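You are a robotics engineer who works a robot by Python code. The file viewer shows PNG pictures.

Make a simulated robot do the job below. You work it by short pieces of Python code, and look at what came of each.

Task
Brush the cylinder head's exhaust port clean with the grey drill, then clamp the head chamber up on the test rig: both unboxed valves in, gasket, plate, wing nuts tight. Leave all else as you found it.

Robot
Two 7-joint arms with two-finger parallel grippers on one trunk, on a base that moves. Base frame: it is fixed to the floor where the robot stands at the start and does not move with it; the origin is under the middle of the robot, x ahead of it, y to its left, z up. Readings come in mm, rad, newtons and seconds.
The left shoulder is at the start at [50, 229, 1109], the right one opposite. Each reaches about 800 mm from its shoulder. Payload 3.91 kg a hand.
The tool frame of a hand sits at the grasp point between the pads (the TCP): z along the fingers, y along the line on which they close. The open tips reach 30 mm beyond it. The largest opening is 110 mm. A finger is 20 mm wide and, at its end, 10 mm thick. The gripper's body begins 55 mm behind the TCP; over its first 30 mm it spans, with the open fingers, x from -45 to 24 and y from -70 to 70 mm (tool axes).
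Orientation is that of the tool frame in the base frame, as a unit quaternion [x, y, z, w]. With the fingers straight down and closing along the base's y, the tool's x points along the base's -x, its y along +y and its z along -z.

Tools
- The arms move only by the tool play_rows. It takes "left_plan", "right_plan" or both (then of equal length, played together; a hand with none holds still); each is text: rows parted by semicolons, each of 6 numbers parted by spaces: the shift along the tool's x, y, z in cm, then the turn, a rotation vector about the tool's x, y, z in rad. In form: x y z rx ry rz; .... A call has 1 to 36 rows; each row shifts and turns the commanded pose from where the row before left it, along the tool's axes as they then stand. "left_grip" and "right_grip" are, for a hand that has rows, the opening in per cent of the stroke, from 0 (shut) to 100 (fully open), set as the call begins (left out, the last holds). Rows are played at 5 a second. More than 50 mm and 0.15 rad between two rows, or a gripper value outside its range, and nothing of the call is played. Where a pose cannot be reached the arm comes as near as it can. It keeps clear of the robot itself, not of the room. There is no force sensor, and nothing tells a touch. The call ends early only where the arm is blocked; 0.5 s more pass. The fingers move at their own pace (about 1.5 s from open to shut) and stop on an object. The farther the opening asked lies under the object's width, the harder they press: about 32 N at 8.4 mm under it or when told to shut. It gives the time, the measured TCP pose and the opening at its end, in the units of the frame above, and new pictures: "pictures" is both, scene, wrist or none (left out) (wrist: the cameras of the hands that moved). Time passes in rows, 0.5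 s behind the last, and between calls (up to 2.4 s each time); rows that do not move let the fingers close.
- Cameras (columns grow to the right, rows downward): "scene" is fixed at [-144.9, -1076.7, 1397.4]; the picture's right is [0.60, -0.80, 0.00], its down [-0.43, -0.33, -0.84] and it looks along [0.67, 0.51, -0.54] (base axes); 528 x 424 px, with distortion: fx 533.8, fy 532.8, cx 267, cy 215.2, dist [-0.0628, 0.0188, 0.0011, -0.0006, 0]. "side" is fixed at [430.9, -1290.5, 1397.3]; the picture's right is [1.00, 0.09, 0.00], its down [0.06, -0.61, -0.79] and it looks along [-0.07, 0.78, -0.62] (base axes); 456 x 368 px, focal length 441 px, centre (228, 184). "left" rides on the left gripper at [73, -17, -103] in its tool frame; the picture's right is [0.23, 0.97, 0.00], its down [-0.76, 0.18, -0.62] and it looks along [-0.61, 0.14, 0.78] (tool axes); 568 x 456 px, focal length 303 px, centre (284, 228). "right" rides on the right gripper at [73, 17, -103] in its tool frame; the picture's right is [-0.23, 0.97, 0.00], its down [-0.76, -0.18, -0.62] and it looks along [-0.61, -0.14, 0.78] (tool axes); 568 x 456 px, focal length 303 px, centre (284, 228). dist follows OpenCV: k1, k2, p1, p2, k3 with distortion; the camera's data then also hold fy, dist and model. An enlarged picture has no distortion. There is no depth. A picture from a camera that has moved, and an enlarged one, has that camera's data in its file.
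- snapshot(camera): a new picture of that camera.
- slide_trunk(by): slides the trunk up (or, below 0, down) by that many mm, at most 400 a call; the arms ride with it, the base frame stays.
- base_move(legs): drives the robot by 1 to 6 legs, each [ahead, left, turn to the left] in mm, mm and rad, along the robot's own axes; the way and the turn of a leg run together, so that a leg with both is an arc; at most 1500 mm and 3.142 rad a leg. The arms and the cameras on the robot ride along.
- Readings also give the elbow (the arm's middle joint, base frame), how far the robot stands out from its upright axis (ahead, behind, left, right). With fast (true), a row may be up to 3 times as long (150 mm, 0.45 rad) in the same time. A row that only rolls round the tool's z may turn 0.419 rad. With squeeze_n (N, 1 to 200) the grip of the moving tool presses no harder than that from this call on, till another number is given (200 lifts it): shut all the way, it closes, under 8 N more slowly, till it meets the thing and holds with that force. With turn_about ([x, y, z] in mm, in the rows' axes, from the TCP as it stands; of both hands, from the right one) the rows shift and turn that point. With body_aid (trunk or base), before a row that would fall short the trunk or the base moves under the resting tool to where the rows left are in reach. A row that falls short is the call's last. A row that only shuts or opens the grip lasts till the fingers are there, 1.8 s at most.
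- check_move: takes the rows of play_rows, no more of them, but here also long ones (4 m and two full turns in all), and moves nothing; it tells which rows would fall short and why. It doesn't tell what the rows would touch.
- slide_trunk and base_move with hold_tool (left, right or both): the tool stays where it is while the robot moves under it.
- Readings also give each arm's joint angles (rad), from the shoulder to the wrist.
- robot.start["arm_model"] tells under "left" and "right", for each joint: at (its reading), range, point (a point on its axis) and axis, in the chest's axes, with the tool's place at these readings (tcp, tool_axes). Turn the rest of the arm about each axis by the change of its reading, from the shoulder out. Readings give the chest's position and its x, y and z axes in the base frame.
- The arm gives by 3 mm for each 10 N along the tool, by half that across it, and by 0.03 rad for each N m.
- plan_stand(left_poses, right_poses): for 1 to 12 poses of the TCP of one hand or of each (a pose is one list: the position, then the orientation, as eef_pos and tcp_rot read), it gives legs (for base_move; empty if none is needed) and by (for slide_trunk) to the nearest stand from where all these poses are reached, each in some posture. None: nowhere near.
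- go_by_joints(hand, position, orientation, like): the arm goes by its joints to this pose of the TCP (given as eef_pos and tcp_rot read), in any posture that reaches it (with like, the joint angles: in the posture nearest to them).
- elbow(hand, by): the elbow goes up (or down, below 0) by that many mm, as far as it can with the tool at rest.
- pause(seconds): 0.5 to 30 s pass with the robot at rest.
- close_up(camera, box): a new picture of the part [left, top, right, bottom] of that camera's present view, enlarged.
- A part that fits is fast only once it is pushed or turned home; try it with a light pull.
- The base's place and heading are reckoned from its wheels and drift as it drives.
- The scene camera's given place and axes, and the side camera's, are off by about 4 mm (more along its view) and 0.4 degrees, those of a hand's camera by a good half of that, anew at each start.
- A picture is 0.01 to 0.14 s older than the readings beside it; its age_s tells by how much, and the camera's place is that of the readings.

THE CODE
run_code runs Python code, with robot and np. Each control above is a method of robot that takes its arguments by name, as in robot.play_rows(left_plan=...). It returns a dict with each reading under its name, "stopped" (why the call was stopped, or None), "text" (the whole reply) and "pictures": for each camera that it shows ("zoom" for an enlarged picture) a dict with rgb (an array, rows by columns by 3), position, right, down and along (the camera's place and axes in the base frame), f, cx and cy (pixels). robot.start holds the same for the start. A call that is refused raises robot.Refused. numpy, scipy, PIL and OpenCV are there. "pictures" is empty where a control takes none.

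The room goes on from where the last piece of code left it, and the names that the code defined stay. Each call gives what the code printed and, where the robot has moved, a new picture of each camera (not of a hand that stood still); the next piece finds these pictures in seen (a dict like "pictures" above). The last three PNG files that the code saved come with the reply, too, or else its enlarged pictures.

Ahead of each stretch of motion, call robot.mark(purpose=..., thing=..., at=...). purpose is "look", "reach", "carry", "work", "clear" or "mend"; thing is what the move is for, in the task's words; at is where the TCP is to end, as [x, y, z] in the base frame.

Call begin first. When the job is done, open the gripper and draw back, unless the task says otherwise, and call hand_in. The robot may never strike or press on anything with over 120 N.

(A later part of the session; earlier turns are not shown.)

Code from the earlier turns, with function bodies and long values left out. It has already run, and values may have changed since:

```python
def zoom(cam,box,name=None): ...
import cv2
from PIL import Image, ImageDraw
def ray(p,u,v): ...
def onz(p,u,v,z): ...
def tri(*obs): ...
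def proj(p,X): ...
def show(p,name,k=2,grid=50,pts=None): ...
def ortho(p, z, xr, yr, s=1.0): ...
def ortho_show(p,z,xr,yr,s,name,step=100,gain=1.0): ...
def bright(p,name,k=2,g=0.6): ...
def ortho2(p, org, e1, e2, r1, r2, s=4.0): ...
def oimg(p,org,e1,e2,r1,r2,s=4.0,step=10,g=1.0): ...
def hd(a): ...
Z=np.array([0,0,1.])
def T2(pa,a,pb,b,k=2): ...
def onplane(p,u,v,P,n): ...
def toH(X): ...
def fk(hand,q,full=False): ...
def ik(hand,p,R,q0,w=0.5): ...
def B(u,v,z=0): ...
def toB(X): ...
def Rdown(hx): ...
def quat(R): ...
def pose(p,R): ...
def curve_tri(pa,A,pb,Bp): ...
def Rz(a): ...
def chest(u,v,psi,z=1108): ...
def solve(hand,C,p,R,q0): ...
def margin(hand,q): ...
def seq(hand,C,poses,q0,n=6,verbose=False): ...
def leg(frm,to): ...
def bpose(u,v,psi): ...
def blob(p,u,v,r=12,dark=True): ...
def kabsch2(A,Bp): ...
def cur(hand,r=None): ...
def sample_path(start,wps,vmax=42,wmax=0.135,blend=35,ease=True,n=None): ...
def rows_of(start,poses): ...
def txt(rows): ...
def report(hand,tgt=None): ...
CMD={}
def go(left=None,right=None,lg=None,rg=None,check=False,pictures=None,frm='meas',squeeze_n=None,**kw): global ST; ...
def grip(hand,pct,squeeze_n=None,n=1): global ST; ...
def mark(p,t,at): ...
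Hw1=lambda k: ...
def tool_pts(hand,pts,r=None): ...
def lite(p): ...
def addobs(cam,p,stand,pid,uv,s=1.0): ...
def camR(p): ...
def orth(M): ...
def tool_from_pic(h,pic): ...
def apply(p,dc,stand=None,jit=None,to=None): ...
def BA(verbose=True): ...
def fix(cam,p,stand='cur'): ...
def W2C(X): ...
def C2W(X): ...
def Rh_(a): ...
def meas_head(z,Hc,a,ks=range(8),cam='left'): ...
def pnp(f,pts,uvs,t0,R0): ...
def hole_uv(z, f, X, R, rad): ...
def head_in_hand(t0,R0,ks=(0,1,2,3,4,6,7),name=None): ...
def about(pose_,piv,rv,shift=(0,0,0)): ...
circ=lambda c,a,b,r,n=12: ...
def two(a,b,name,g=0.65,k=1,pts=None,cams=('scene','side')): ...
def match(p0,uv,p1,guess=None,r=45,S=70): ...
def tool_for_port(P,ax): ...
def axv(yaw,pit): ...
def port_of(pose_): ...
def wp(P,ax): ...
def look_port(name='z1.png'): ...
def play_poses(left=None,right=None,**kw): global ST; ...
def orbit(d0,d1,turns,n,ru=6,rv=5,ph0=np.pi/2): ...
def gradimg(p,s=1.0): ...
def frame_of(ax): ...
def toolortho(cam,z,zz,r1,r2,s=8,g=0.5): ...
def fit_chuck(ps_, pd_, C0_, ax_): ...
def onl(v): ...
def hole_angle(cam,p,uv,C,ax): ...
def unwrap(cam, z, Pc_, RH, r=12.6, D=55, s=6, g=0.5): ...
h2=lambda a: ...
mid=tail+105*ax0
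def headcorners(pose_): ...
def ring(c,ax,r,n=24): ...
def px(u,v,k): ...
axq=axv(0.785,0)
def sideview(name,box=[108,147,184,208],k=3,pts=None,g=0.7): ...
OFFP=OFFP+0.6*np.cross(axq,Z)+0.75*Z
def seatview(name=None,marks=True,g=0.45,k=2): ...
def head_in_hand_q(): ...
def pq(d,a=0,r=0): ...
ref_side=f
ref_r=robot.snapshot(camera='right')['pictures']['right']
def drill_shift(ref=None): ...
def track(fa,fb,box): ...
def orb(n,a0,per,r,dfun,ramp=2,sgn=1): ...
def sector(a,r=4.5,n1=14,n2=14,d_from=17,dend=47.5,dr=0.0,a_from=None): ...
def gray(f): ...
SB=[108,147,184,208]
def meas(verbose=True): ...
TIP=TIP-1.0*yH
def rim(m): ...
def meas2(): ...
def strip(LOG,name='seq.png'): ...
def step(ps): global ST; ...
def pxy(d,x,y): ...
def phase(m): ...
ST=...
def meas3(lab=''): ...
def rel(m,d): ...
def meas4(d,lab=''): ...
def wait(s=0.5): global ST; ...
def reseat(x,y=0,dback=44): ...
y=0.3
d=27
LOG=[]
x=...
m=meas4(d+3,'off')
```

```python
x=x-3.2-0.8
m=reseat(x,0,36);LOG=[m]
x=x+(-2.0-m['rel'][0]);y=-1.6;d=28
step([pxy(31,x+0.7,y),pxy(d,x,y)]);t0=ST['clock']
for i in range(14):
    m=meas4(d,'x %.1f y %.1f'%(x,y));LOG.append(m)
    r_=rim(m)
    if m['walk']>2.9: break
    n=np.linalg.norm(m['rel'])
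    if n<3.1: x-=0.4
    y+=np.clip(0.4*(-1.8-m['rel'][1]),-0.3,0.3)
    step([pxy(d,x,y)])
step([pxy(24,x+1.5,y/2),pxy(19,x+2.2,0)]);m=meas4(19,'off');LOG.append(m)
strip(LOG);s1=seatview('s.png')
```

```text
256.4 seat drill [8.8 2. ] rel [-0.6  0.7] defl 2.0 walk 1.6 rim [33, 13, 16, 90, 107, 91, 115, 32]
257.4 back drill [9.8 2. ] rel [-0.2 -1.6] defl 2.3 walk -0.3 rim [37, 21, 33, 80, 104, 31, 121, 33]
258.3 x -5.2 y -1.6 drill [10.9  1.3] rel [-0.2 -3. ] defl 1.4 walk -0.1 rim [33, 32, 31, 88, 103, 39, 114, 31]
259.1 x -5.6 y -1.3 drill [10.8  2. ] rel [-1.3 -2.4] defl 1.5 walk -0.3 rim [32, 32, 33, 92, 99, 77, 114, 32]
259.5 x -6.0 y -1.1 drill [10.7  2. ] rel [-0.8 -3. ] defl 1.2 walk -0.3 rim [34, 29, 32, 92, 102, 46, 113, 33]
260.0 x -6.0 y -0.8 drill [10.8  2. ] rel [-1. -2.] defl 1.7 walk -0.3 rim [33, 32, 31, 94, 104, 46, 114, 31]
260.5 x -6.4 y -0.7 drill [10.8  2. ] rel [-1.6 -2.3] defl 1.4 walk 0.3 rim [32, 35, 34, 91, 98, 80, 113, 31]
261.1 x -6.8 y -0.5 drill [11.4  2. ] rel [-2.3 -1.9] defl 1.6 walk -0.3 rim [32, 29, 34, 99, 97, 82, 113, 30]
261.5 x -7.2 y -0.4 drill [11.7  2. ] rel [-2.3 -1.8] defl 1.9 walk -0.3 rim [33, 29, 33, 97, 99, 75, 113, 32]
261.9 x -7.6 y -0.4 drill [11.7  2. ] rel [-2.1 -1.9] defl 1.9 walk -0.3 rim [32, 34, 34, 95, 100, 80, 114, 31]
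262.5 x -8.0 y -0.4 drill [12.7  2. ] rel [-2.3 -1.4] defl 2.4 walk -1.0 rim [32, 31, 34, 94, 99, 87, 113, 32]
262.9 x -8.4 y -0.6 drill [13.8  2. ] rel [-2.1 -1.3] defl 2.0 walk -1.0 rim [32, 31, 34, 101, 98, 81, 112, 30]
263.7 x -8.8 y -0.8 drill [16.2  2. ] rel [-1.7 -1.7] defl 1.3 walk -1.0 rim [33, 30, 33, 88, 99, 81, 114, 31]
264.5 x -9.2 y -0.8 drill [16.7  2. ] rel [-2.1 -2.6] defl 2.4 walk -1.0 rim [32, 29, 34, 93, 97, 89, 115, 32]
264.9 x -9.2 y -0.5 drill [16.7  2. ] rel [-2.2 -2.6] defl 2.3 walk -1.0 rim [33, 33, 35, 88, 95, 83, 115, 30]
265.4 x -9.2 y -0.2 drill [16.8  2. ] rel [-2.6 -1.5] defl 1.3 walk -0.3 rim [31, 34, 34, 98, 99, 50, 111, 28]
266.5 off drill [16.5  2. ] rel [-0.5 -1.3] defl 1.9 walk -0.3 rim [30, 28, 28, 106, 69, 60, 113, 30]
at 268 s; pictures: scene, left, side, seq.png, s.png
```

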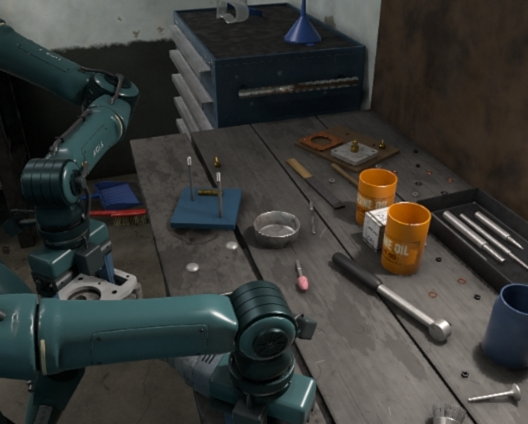

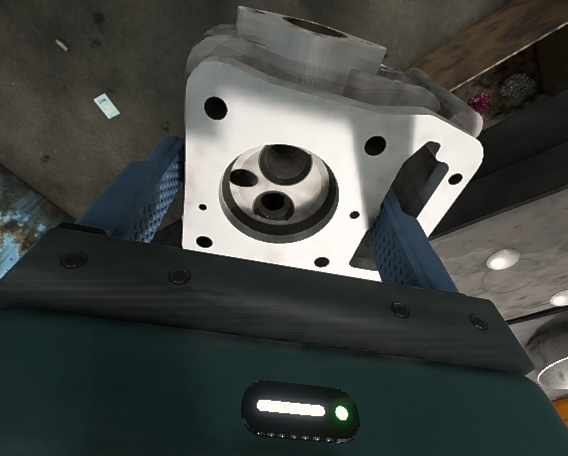

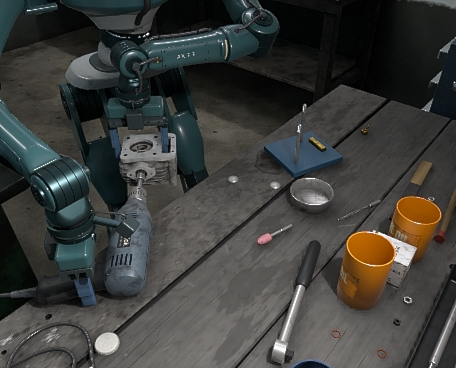

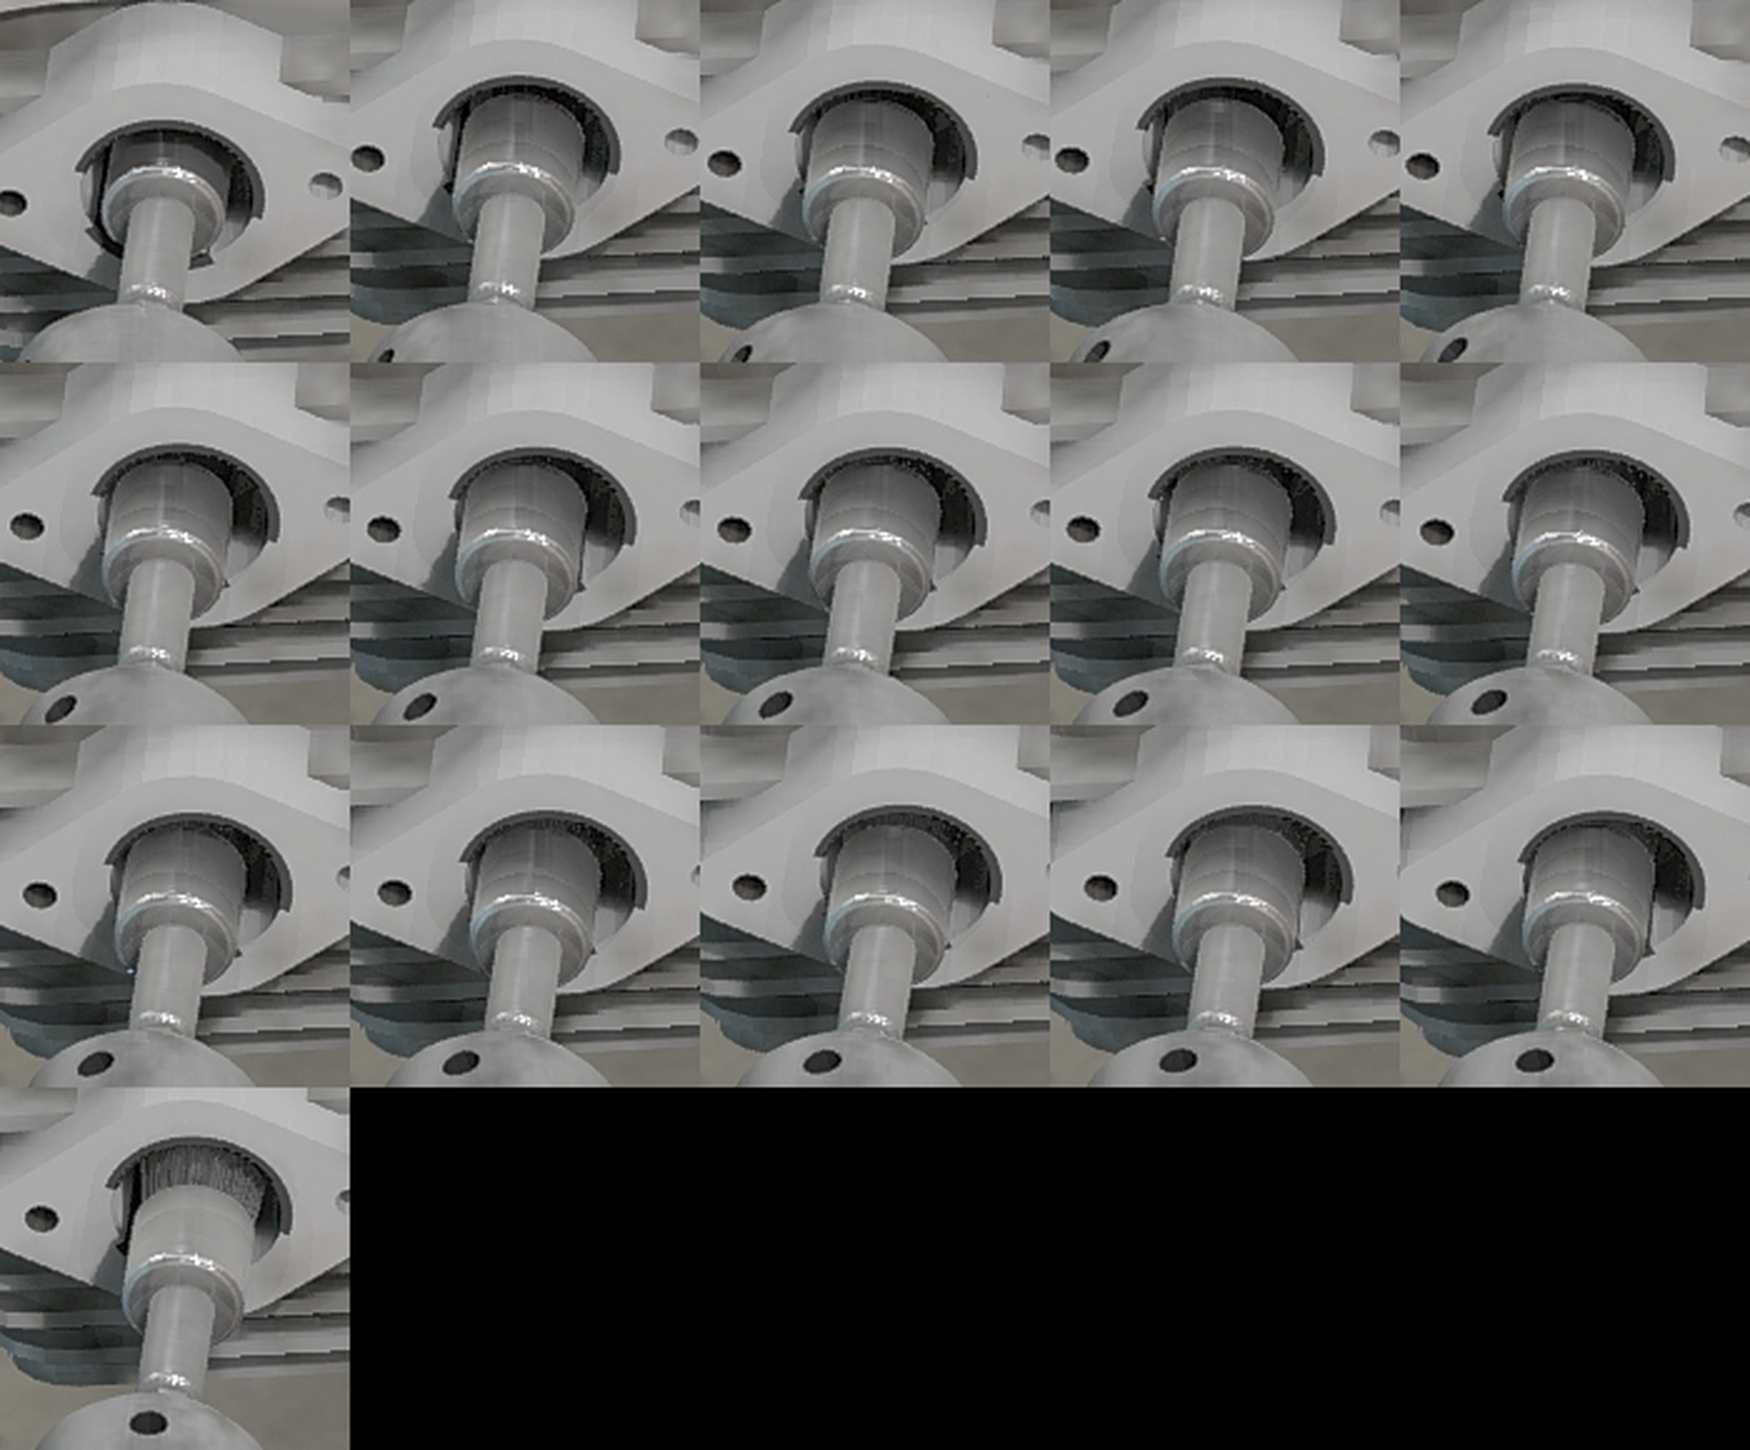

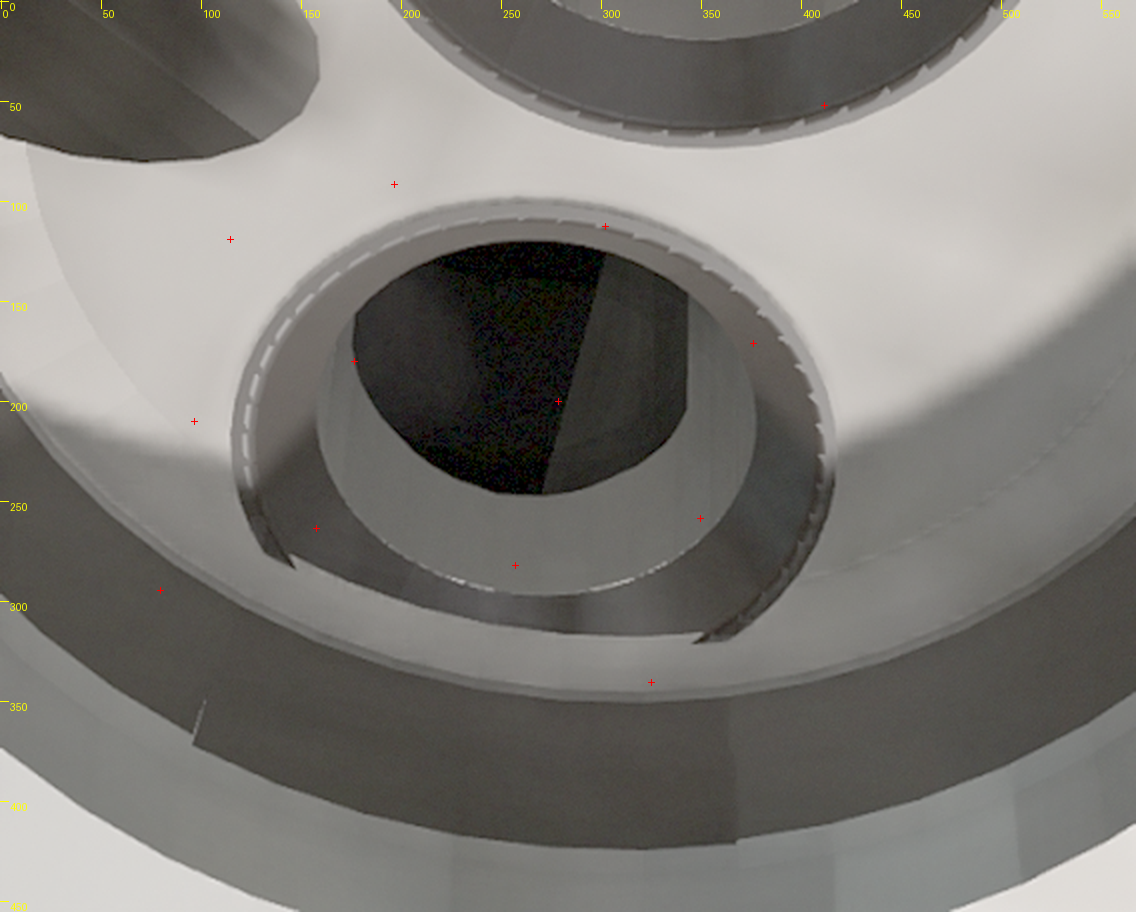

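```python
drill_shift()
r=robot.close_up(camera='side',box=SB);print({k:v for k,v in r.items() if k not in('pictures',)});print({k:v for k,v in r['pictures']['zoom'].items() if k!='rgb'})
def slots(m):
    # profile along the ring of slots of the chuck, by angle from the top
    g=gray(m['f']);cx=160.6+1.05*m['dsh'][0];cy=315.5+m['dsh'][1]
    th=np.radians(np.arange(-50,50.1,0.5))
    P=[]
    for dy in (-3,0,3):
        xs=cx+58.5*np.sin(th)+2.0*np.cos(th)-0.08*dy;ys=cy-44*np.cos(th)+dy+1.5*np.sin(th)
        P.append(cv2.remap(g,xs[None].astype(np.float32),ys[None].astype(np.float32),cv2.INTER_LINEAR)[0])
    return np.degrees(th),np.mean(P,0),(xs,ys-3)
th,P,(xs,ys)=slots(LOG[-1])
im=Image.fromarray(LOG[-1]['f']['rgb']).resize((456*3,368*3),Image.LANCZOS);dr=ImageDraw.Draw(im)
for a_,b_ in list(zip(xs,ys))[::6]: dr.ellipse([3*a_+.5,3*b_+.5,3*a_+2.5,3*b_+2.5],fill='red')
im.crop((300,650,800,1050)).resize((1000,800)).save('c.png')
from scipy.signal import find_peaks
for m_ in LOG:
    th,P,_=slots(m_);pk,_=find_peaks(-P,prominence=20);print(th[pk])
```

```text
drill in hand px: front [ 2.3 -8.7] rear [ 9.6 -3.8]
{'stopped': None, 'text': '6.00 times; it has an f, cx and cy of its own', '6.00 times; it has an f, cx and cy of its own': ''}
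{'position': array([  430.9, -1290.5,  1397.3]), 'right': array([1. , 0.1, 0. ]), 'down': array([ 0.1, -0.6, -0.8]), 'along': array([-0.1,  0.8, -0.6]), 'f': 2647.3, 'cx': 720.0, 'cy': 223.0, 'age_s': 0.083}
[-34.5 -19.5  -4.5  10.5  25.5  37.5]
[-42.5 -29.5 -13.    3.5  17.   31.   45. ]
[-38.  -24.   -8.5   7.   21.   37.5]
[-33.5 -17.5  -4.   11.   25.5  39.5]
[-44.  -31.  -13.5   0.   15.   29.   43.5]
[-39.5 -24.5 -11.    4.   21.   33.5]
[-35.5 -22.5  -6.5   8.5  25.   39. ]
[-33.5 -17.5  -4.   11.   27.5  39. ]
[-45.  -31.  -15.   -1.5  15.   27.5  42. ]
[-42.5 -28.  -12.5   1.5  16.   30.   45. ]
[-42.5 -27.5 -11.    3.   18.   32.   46.5]
[-38.  -23.   -7.5   7.   23.5  36.5]
[-32. -17.  -3.  12.  26.  42.]
[-45.  -29.5 -14.5   1.   14.5  28.5  43.5]
[-42.5 -26.5 -12.5   2.5  17.   31.5  46.5]
[-36.  -22.   -5.    9.   23.   38.5]
at 270 s; pictures: c.png
```

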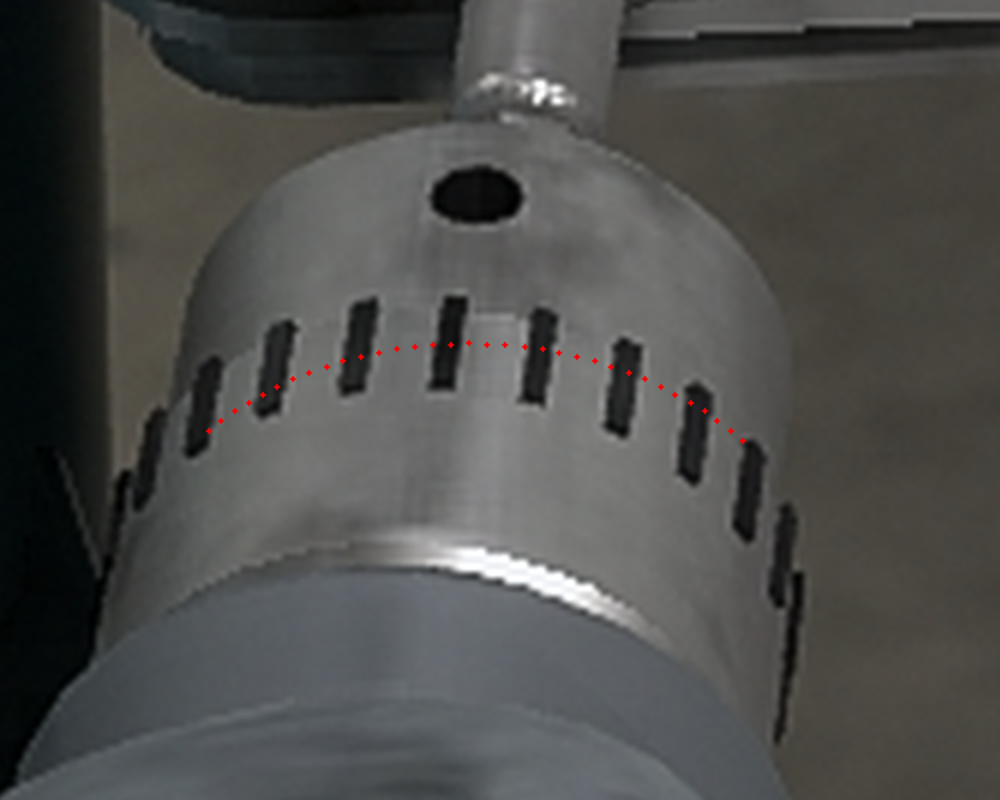

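```python
import io,contextlib
def phase(m):
    th,P,_=slots(m);w=np.hanning(len(th));P=P-np.convolve(P,np.ones(30)/30,'same')
    c=(-P*w*np.exp(2j*np.pi*th/14.8)).sum();return np.angle(c)/2/np.pi*15
FREE=8.4
def look(d):
    with contextlib.redirect_stdout(io.StringIO()): m=meas3()
    m['rel']=rel(m,d)+np.array([0,YC]);m['ph']=phase(m);m['t']=ST['clock']+0.08-m['f'].get('age_s',0.07);m['rim']=rim(m)
    return m
YC=0.6
def lagof(a,b):
    dt=b['t']-a['t'];dp=(b['ph']-a['ph']-(FREE-6)*dt+7.5)%15-7.5+(FREE-6)*dt
    return FREE*dt-dp,dt
def hold(a,d,need,k=None,nmax=30,lead=8,lo=3.5,hi=8.5,wmax=4.2,r0=2.9):
    global x,y,m,LOG
    n=np.array([np.sin(np.radians(a+lead)),np.cos(np.radians(a+lead))]);t=np.array([n[1],-n[0]])
    tot=0;rate=0;et=0
    for i in range(nmax):
        prev=m;m=look(d);LOG.append(m)
        l,dt=lagof(prev,m) if i else (0,1)
        tot+=l;rate=l/dt if i<2 else 0.6*l/dt+0.4*rate
        et=0.5*et+0.5*(m['rel']@t) if i else m['rel']@t
        print('%.1f cmd %.1f %.1f drill %.1f rel %s walk %.1f rate %.1f tot %.0f'%(m['t'],x,y,m['dsh'][0],m['rel'].round(1),m['walk'],l/dt,tot),m['rim'])
        if (k is not None and m['rim'][k]>75) or tot>=need: return 'done',tot
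        if m['walk']>wmax: return 'walk',tot
        rr=m['rel']@n;dr=0
        if rr<r0-0.7: dr=min(r0-0.3-rr,1.0)
        elif rate>hi or m['walk']-prev['walk']>1.5: dr=-0.35
        elif rate<lo and rr<4.0: dr=0.4
        dt_=-0.6*et if abs(et)>0.45 else 0
        if dr or dt_:
            x,y=np.array([x,y])+dr*n+dt_*t;et+=dt_;step([pxy(d,x,y)])
        else: wait(0.5)
    return 'time',tot
def goto(a,d,r=2.6,lead=8,dfrom=None):
    global x,y
    n=np.array([np.sin(np.radians(a+lead)),np.cos(np.radians(a+lead))])
    x0,y0=x,y;x,y=np.array([x,y])+r*n-m['rel']
    step([pxy((d+dfrom)/2,(x+x0)/2,(y+y0)/2),pxy(d,x,y)])
def off(d,dto=None):
    global x,y,m
    x,y=np.array([x,y])-m['rel'];dto=dto or d;step([pxy(dto,x,y)]);m=look(dto);LOG.append(m)
    print('off: drill %.1f rel %s walk %.1f'%(m['dsh'][0],m['rel'].round(1),m['walk']),m['rim'])
x=x+2.2;y=0;m=look(19);print(m['rel'],m['walk']);LOG=[]
goto(90,27,dfrom=19)
print(hold(90,27,45,k=2));off(27,30)
strip(LOG[-10:])
```

```text
[ 1.3 -0.5] -0.9803921568627451
273.0 cmd -6.2 0.1 drill 18.9 rel [ 1.2 -0.1] walk -1.0 rate 0.0 tot 0 [29, 27, 30, 92, 103, 13, 114, 31]
273.8 cmd -5.2 -0.0 drill 18.7 rel [1.9 0.1] walk -1.0 rate 7.3 tot 6 [30, 24, 30, 85, 107, 28, 116, 33]
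274.5 cmd -4.4 -0.1 drill 18.3 rel [2.4 0.3] walk -0.3 rate 7.1 tot 11 [28, 29, 126, 69, 110, 11, 114, 32]
('done', np.float64(10.747436224009498))
off: drill 18.7 rel [ 1.3 -1.2] walk -0.3 [32, 30, 116, 67, 109, 11, 115, 31]
at 275 s; pictures: scene, left, side, seq.png
```

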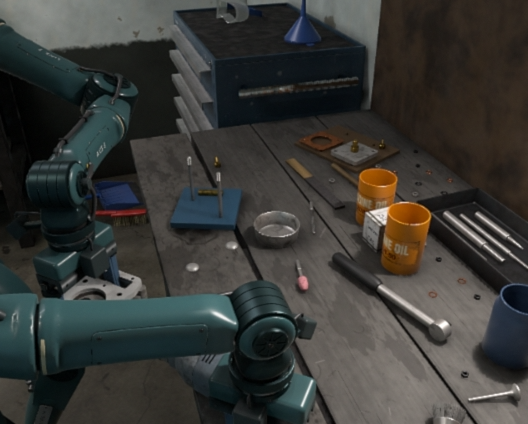

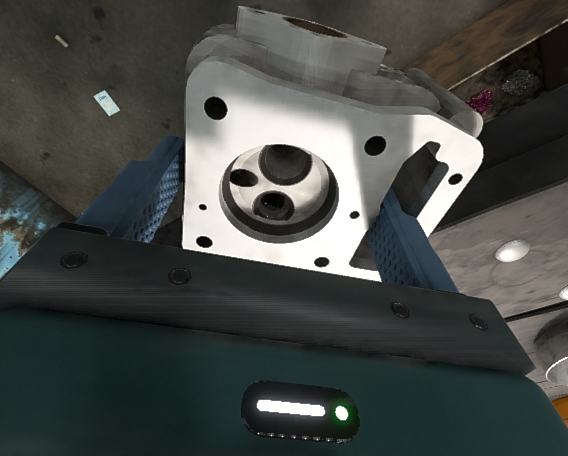

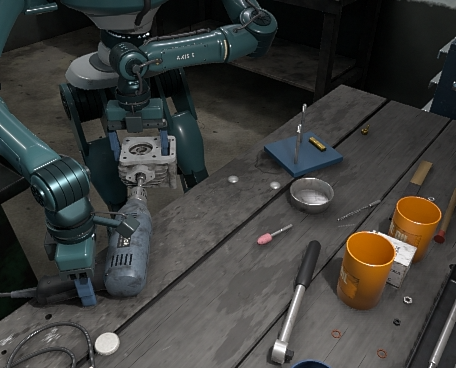

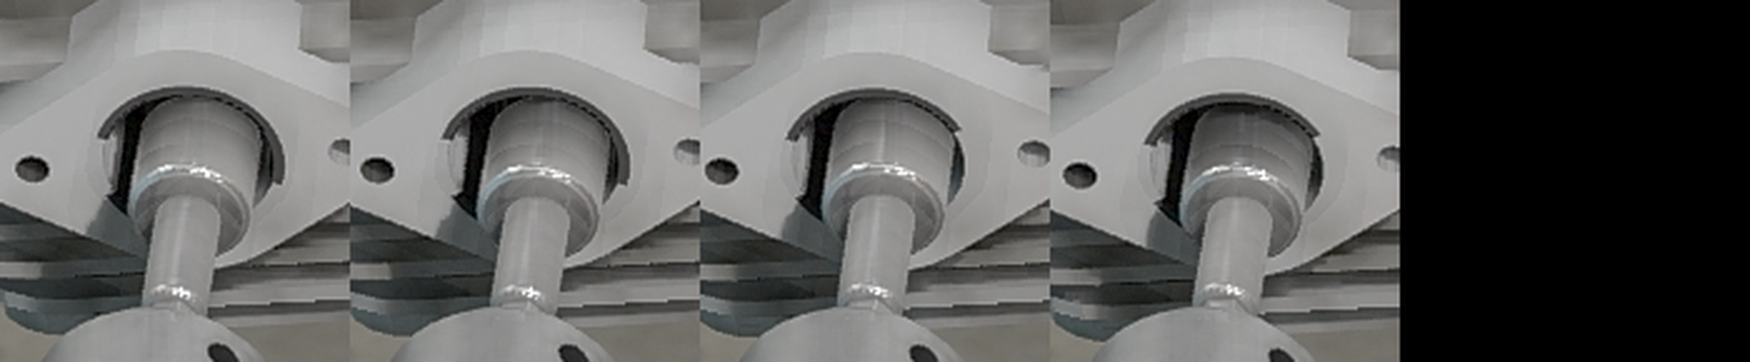

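```python
for i in range(5):
    wait(0.5);prev=m;m=look(30);print('%.2f'%m['t'],m['f'].get('age_s'),'ph %.1f'%m['ph'],'drill',m['dsh'].round(1),m['rel'].round(1),'lag %.1f dt %.2f'%lagof(prev,m))
drill_shift()
r=robot.snapshot(camera='right')['pictures']['right']
Image.fromarray(np.hstack([ref_r['rgb'],r['rgb']])).resize((1704,684),Image.LANCZOS).save('r.png')
report('right',CMD['right'])
```

```text
277.89 0.092 ph -6.1 drill [18.9  2. ] [ 1.3 -1.2] lag 15.4 dt 2.56
278.58 0.104 ph -2.1 drill [18.9  2. ] [ 1.3 -1.2] lag 1.8 dt 0.69
279.18 0.097 ph 1.7 drill [18.9  2. ] [ 1.3 -1.2] lag 1.3 dt 0.61
279.88 0.1 ph 5.7 drill [18.9  2. ] [ 1.3 -1.2] lag 1.8 dt 0.70
280.59 0.092 ph -5.2 drill [19.  2.] [ 1.4 -1.2] lag 1.9 dt 0.71
drill in hand px: front [ 2.5 -9.4] rear [10.3 -4.1]
right B[ 601.9 -603.7  834.5] w=56.8 q=[ 1.11  0.65 -1.22  0.93 -1.91  1.4  -0.91] elb=[ 307.  -575.4 1081.6] errB=[ 1.6 -2.3  0. ] rot(mrad,B)=[-3.  -2.7  4. ]
at 281 s; pictures: scene, side, r.png
```

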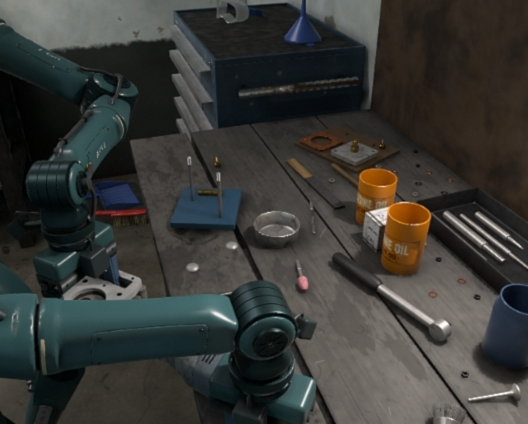

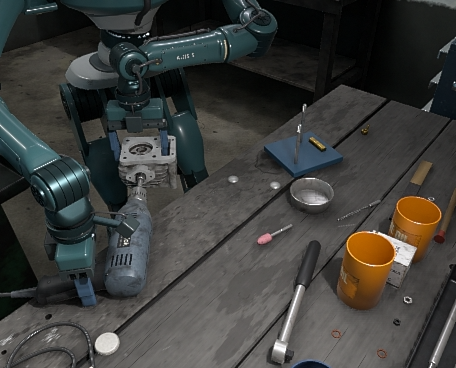

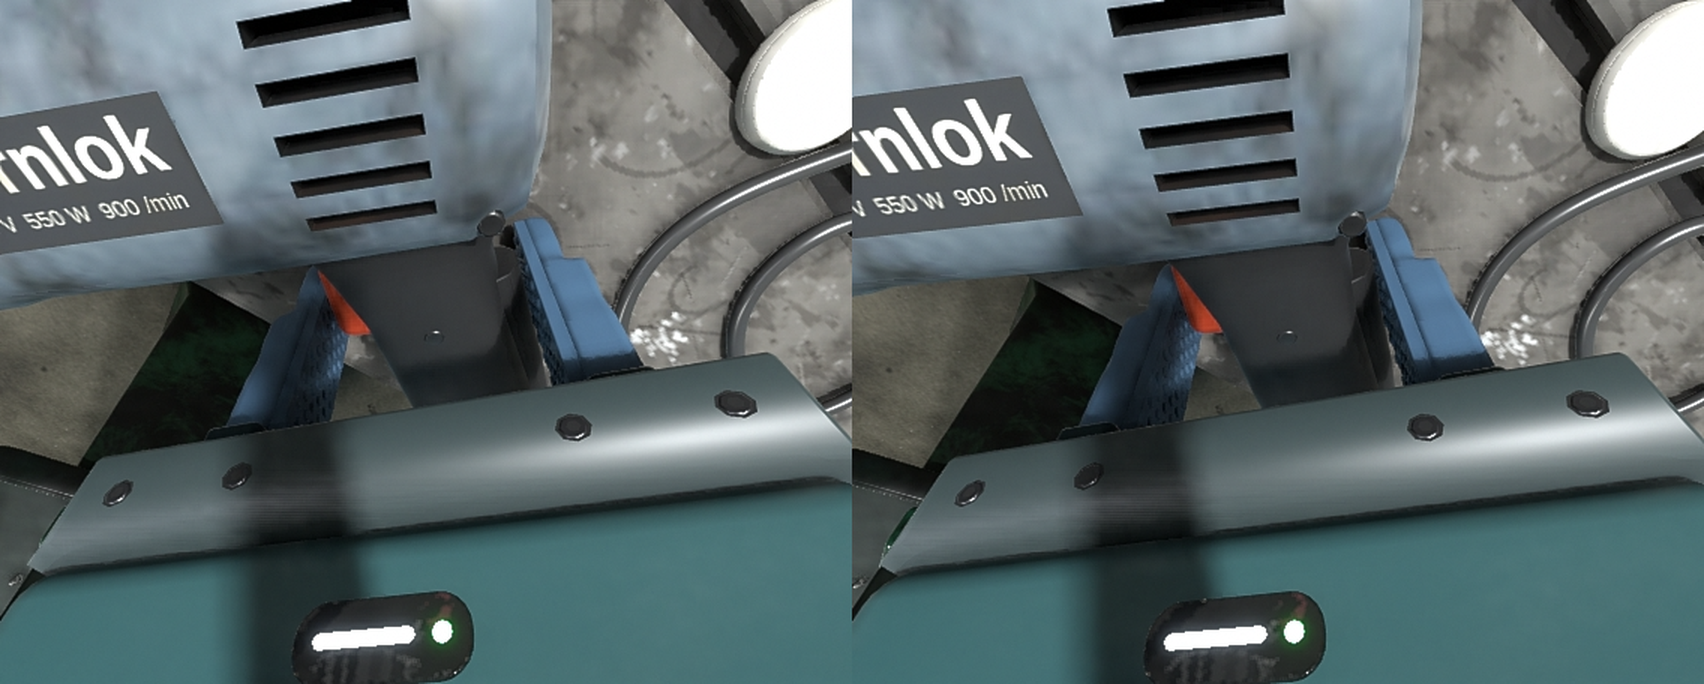

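```python
FREE=9.0
def look(d):
    with contextlib.redirect_stdout(io.StringIO()): m=meas3()
    m['rel']=rel(m,d)+np.array([m['dsh'][0]*0.0021*(d-10),YC]);m['ph']=phase(m);m['t']=ST['clock'];m['rim']=rim(m)
    return m
m=look(30);LOG=[]
goto(45,29,dfrom=30,r=2.9)
res=hold(45,29,110,k=1,lo=4.5,hi=10);print(res)
off(29,31)
strip(LOG[-10:])
```

```text
283.7 cmd -6.7 2.5 drill 19.0 rel [0.9 1.4] walk 0.3 rate 0.0 tot 0 [27, 29, 115, 98, 108, 7, 113, 31]
284.3 cmd -5.7 2.9 drill 19.0 rel [2.1 1.5] walk 1.0 rate 6.9 tot 4 [27, 26, 117, 101, 108, 11, 113, 31]
285.0 cmd -5.7 2.9 drill 19.0 rel [1.6 1.7] walk 2.9 rate 14.9 tot 15 [27, 29, 117, 106, 110, 5, 112, 29]
285.6 cmd -6.0 2.7 drill 19.0 rel [2.4 1.5] walk 7.5 rate 9.1 tot 20 [35, 32, 127, 102, 105, 33, 122, 35]
('walk', np.float64(20.066376788573955))
off: drill 19.1 rel [0.4 0.3] walk 14.1 [34, 35, 133, 109, 106, 20, 127, 36]
at 287 s; pictures: scene, side, seq.png
```

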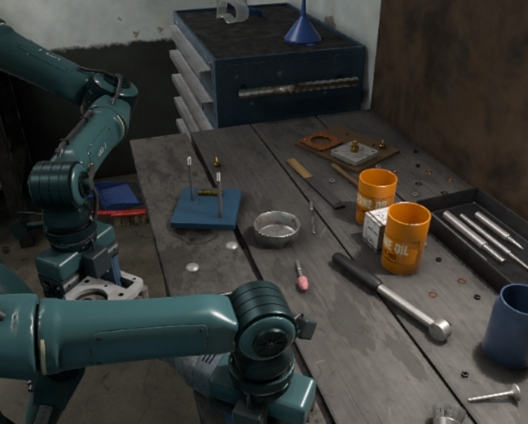

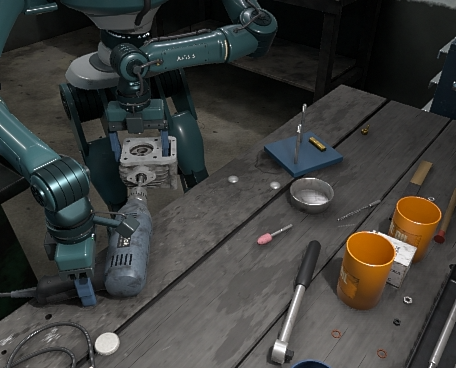

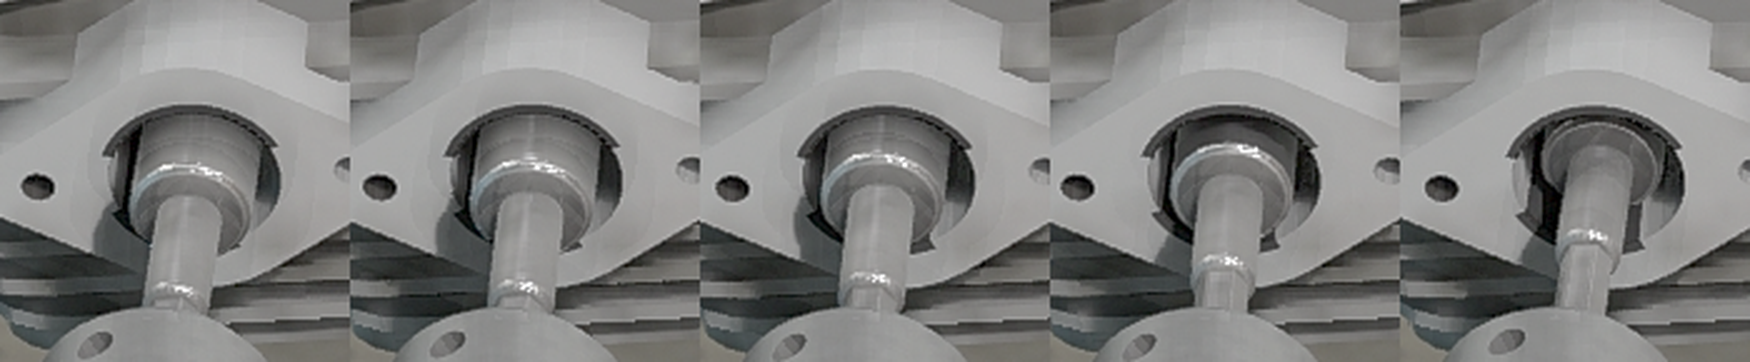

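```python
xc,yc=x-0.4,1.0
def pa(d,a,r): return pxy(d,xc+r*np.sin(np.radians(a)),yc+r*np.cos(np.radians(a)))
def stroke(a,r=4.0,dr=1.5,d0=23):
    D=[35,d0+2,d0,d0,d0+1,d0+3,30,34,35,35.5]
    Rr=[1.0,r-1.2,r,r+.15*dr,r+.3*dr,r+.5*dr,r+.7*dr,r+.9*dr,r+dr,r+dr]
    return [pa(d,a,q) for d,q in zip(D,Rr)]+seatrows(a)
def seatrows(a=0): return [pa(37,a,1.0),pa(42,0,0),pa(46.5,0,0),pa(49.5,0,0),pa(50.5,0,0),pa(50.5,0,0),pa(50.5,0,0),pa(44,0,0)]
def chk(d=44):
    global m,xc
    m=look(d);LOG.append(m);xc-=0.7*m['rel'][0]
    print('%.1f drill %s rel %s walk %.1f xc %.1f'%(m['t'],m['dsh'].round(1),m['rel'].round(1),m['walk'],xc),m['rim']);return m
LOG=[]
mark('work',"brush the exhaust port",pa(44,0,0)[0])
step([pa(34,0,0)]+seatrows());chk()
if m['walk']<3:
    step(stroke(53));chk()
if m['walk']<3 and m['rim'][1]<75:
    step(stroke(53));chk()
strip(LOG)
```

```text
288.9 drill [22.8  2. ] rel [1.1 1.7] walk 3.6 xc -9.6 [35, 10, 34, 87, 99, 18, 122, 32]
at 289 s; pictures: scene, left, side, seq.png
```

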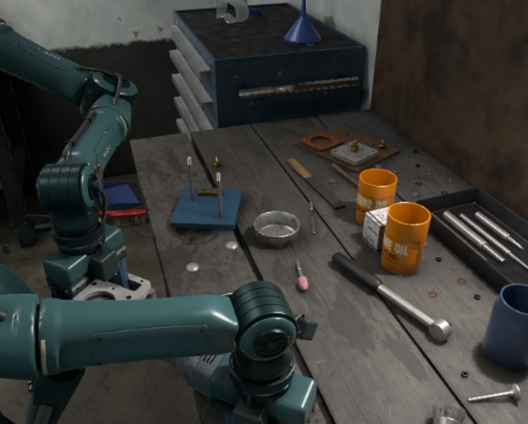

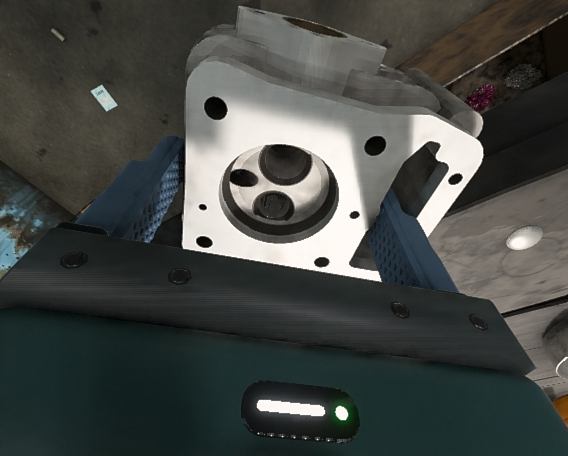

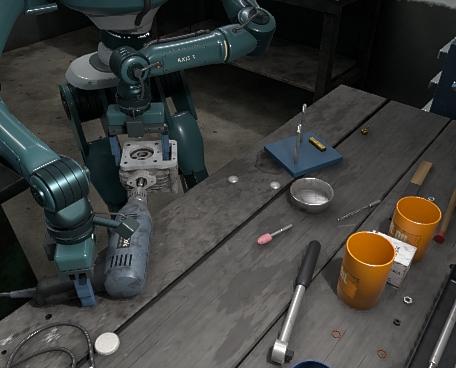

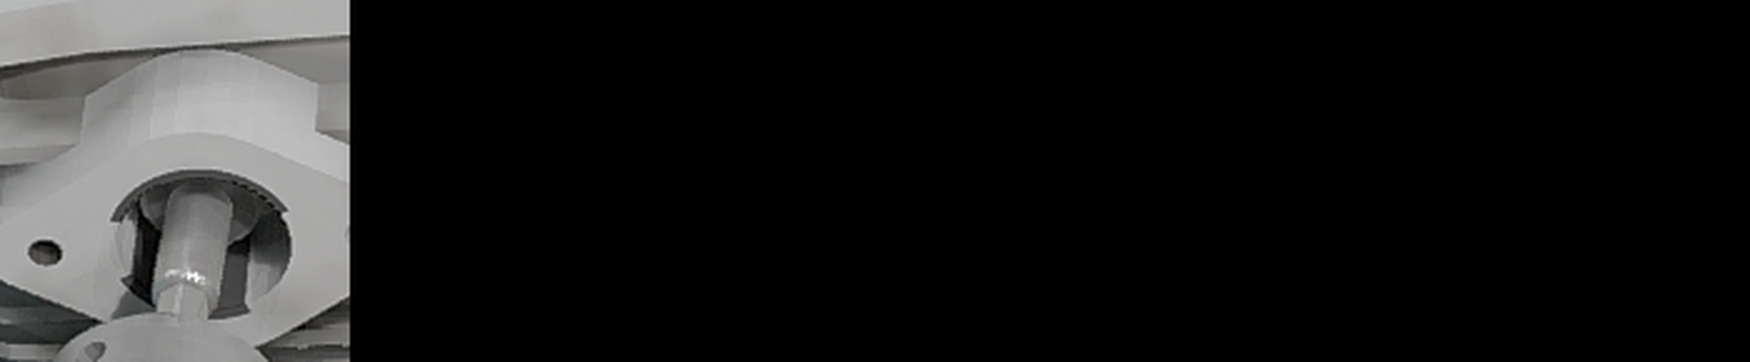

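```python
tg=about(CMD['right'],mid,0.048*Z);n=5
pr=[about(CMD['right'],mid,0.048*Z*(i+1)/n) for i in range(n)]
pl=[pxy(44,xc+8.0*(i+1)/n,0.3) for i in range(n)]
mark('mend',"grey drill back in line",tg[0])
play_poses(left=pl,right=pr);xc+=8.0;yc=0.3;LOG=[]
chk();xc-=0.3*m['rel'][0];drill_shift()
def seat(dback=44):
    global m
    d=(TIP-OFFP-port_of(CMD['left']))@axq
    ds=[v for v in (38,42.5,46.5,49.5,50.5) if v>d+1]
    step([pxy(v,xc,0) for v in ds]+[pxy(50.5,xc,0)]);m=look(48);w=[m['walk']]
    for i in range(3):
        if m['walk']>1.2: wait(0.5);m=look(48);w.append(m['walk'])
    print('seat',np.round(w,1),m['rel'].round(1))
    step([pxy(47,xc,0.3),pxy(dback,xc,yc)]);return chk(dback)
seat()
Ht,HR,hit_n,hiR_n=head_in_hand(*head_in_hand_q());strip(LOG)
```

```text
t 290.5 stopped: None
left B[ 424.1 -339.   867.9] w=92.0 q=[ 1.13 -0.15 -1.57  1.47  1.1  -1.58  1.1 ] elb=[ 496.1  -45.9 1057.6] errB=[-1.6  0.3 -0.5] rot(mrad,B)=[3.5 3.8 2.8]
right B[ 605.6 -603.5  833.9] w=56.8 q=[ 1.12  0.63 -1.22  0.9  -1.9   1.4  -0.96] elb=[ 307.  -572.8 1077.2] errB=[ 0.7 -2.8 -0.6] rot(mrad,B)=[-4.4 -7.  -3.6]
290.5 drill [6.7 2. ] rel [1.8 1.1] walk 5.6 xc -2.9 [31, 27, 47, 90, 100, 20, 122, 35]
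drill in hand px: front [ 2.5 -9.8] rear [10.9 -4.4]
seat [1.6 1. ] [4.4 2.1]
293.2 drill [16.1  2. ] rel [5.2 1. ] walk 1.6 xc -7.1 [33, 20, 29, 86, 99, 54, 128, 34]
head B [ 424.  -336.8  858.1] tilt [ 3.9 -4. ] yaw -44.9 rms 0.14 | in tool [ 0.6 -0.1  8.3] [-1.7 35.9  0.1] [4.1 4.  3.9 4.1 2.1 2.7 1.7]
at 294 s; pictures: scene, right, left, side, seq.png
```

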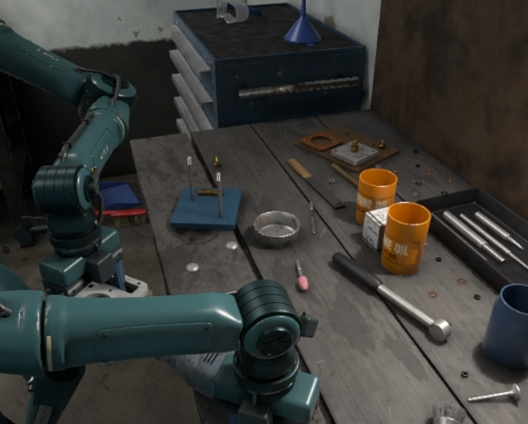

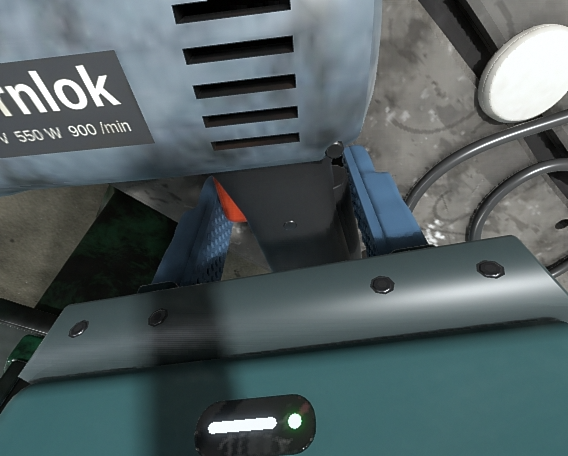

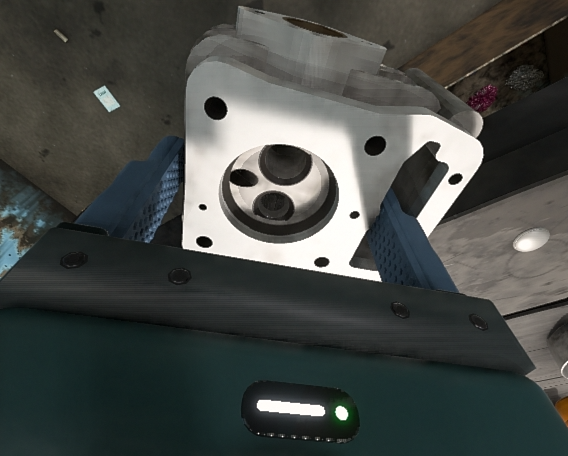

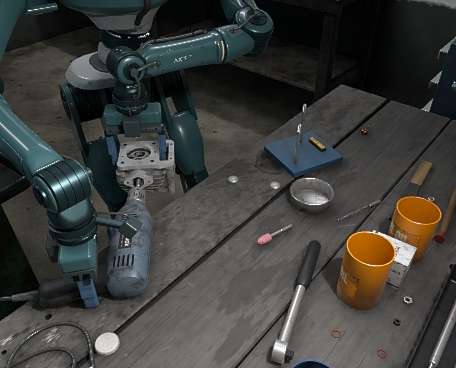

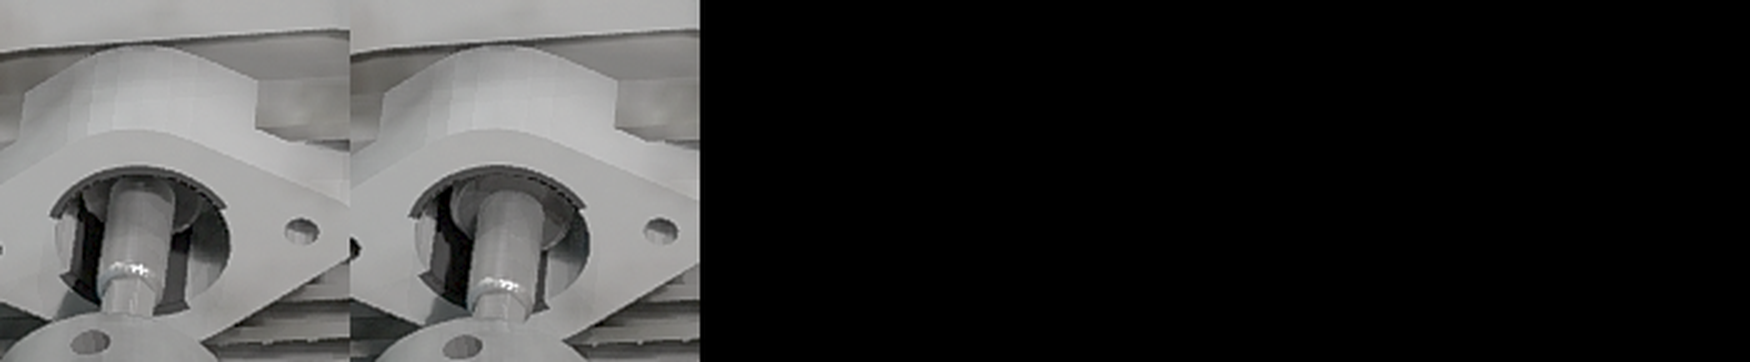

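```python
SB2=[108,160,184,221]
def meas3(lab=''):
    z=zoom('side',SB);f=fix('side',z);g=gray(f)
    dsh,q=track(ref_side,f,(92,318,222,352))
    d2,q2_=track(ref_side,f,(118,299,196,335));dsh[1]=d2[1]
    ps_,q2=track(ref_side,f,(98,112,140,150));pc=np.array([182.0,128.6])+ps_
    cx=int(round(169+1.25*dsh[0]));y0=196
    band=cv2.GaussianBlur(g,(0,0),0.8)[y0:236+int(round(dsh[1]))-2,cx-11:cx+12]
    prof=np.sort(band,1)[:,-8:].mean(1);j=int(np.argmax(prof))
    w=np.clip(band[max(0,j-1):j+2].mean(0)-prof[j]*0.8,0,None);sx=cx-11+(w*np.arange(len(w))).sum()/w.sum()
    return dict(f=f,dsh=dsh,walk=(228.5+dsh[1]-(y0+j))/1.53,pc=pc,sx=sx,q=(q,q2_,q2),d2=d2)
m=look(44);print(m['dsh'],m['d2'],m['q'],m['walk'],m['rel'],m['pc'])
f=sideview('z.png');drill_shift();report('right',CMD['right'])
```

```text
[13.  7.] [12.1  7. ] (0.9655895829200745, 0.9459705352783203, 0.9643247127532959) 4.2674546 [ 3.4 -0.9] [179.2 211.9]
drill in hand px: front [  2.6 -10. ] rear [11.7 -4.1]
right B[ 605.9 -603.5  833.6] w=56.8 q=[ 1.12  0.63 -1.22  0.9  -1.91  1.4  -0.95] elb=[ 309.9 -571.4 1081.9] errB=[ 1.1 -2.8 -0.9] rot(mrad,B)=[-4.3 -4.1 -9.8]
at 297 s; pictures: z.png
```

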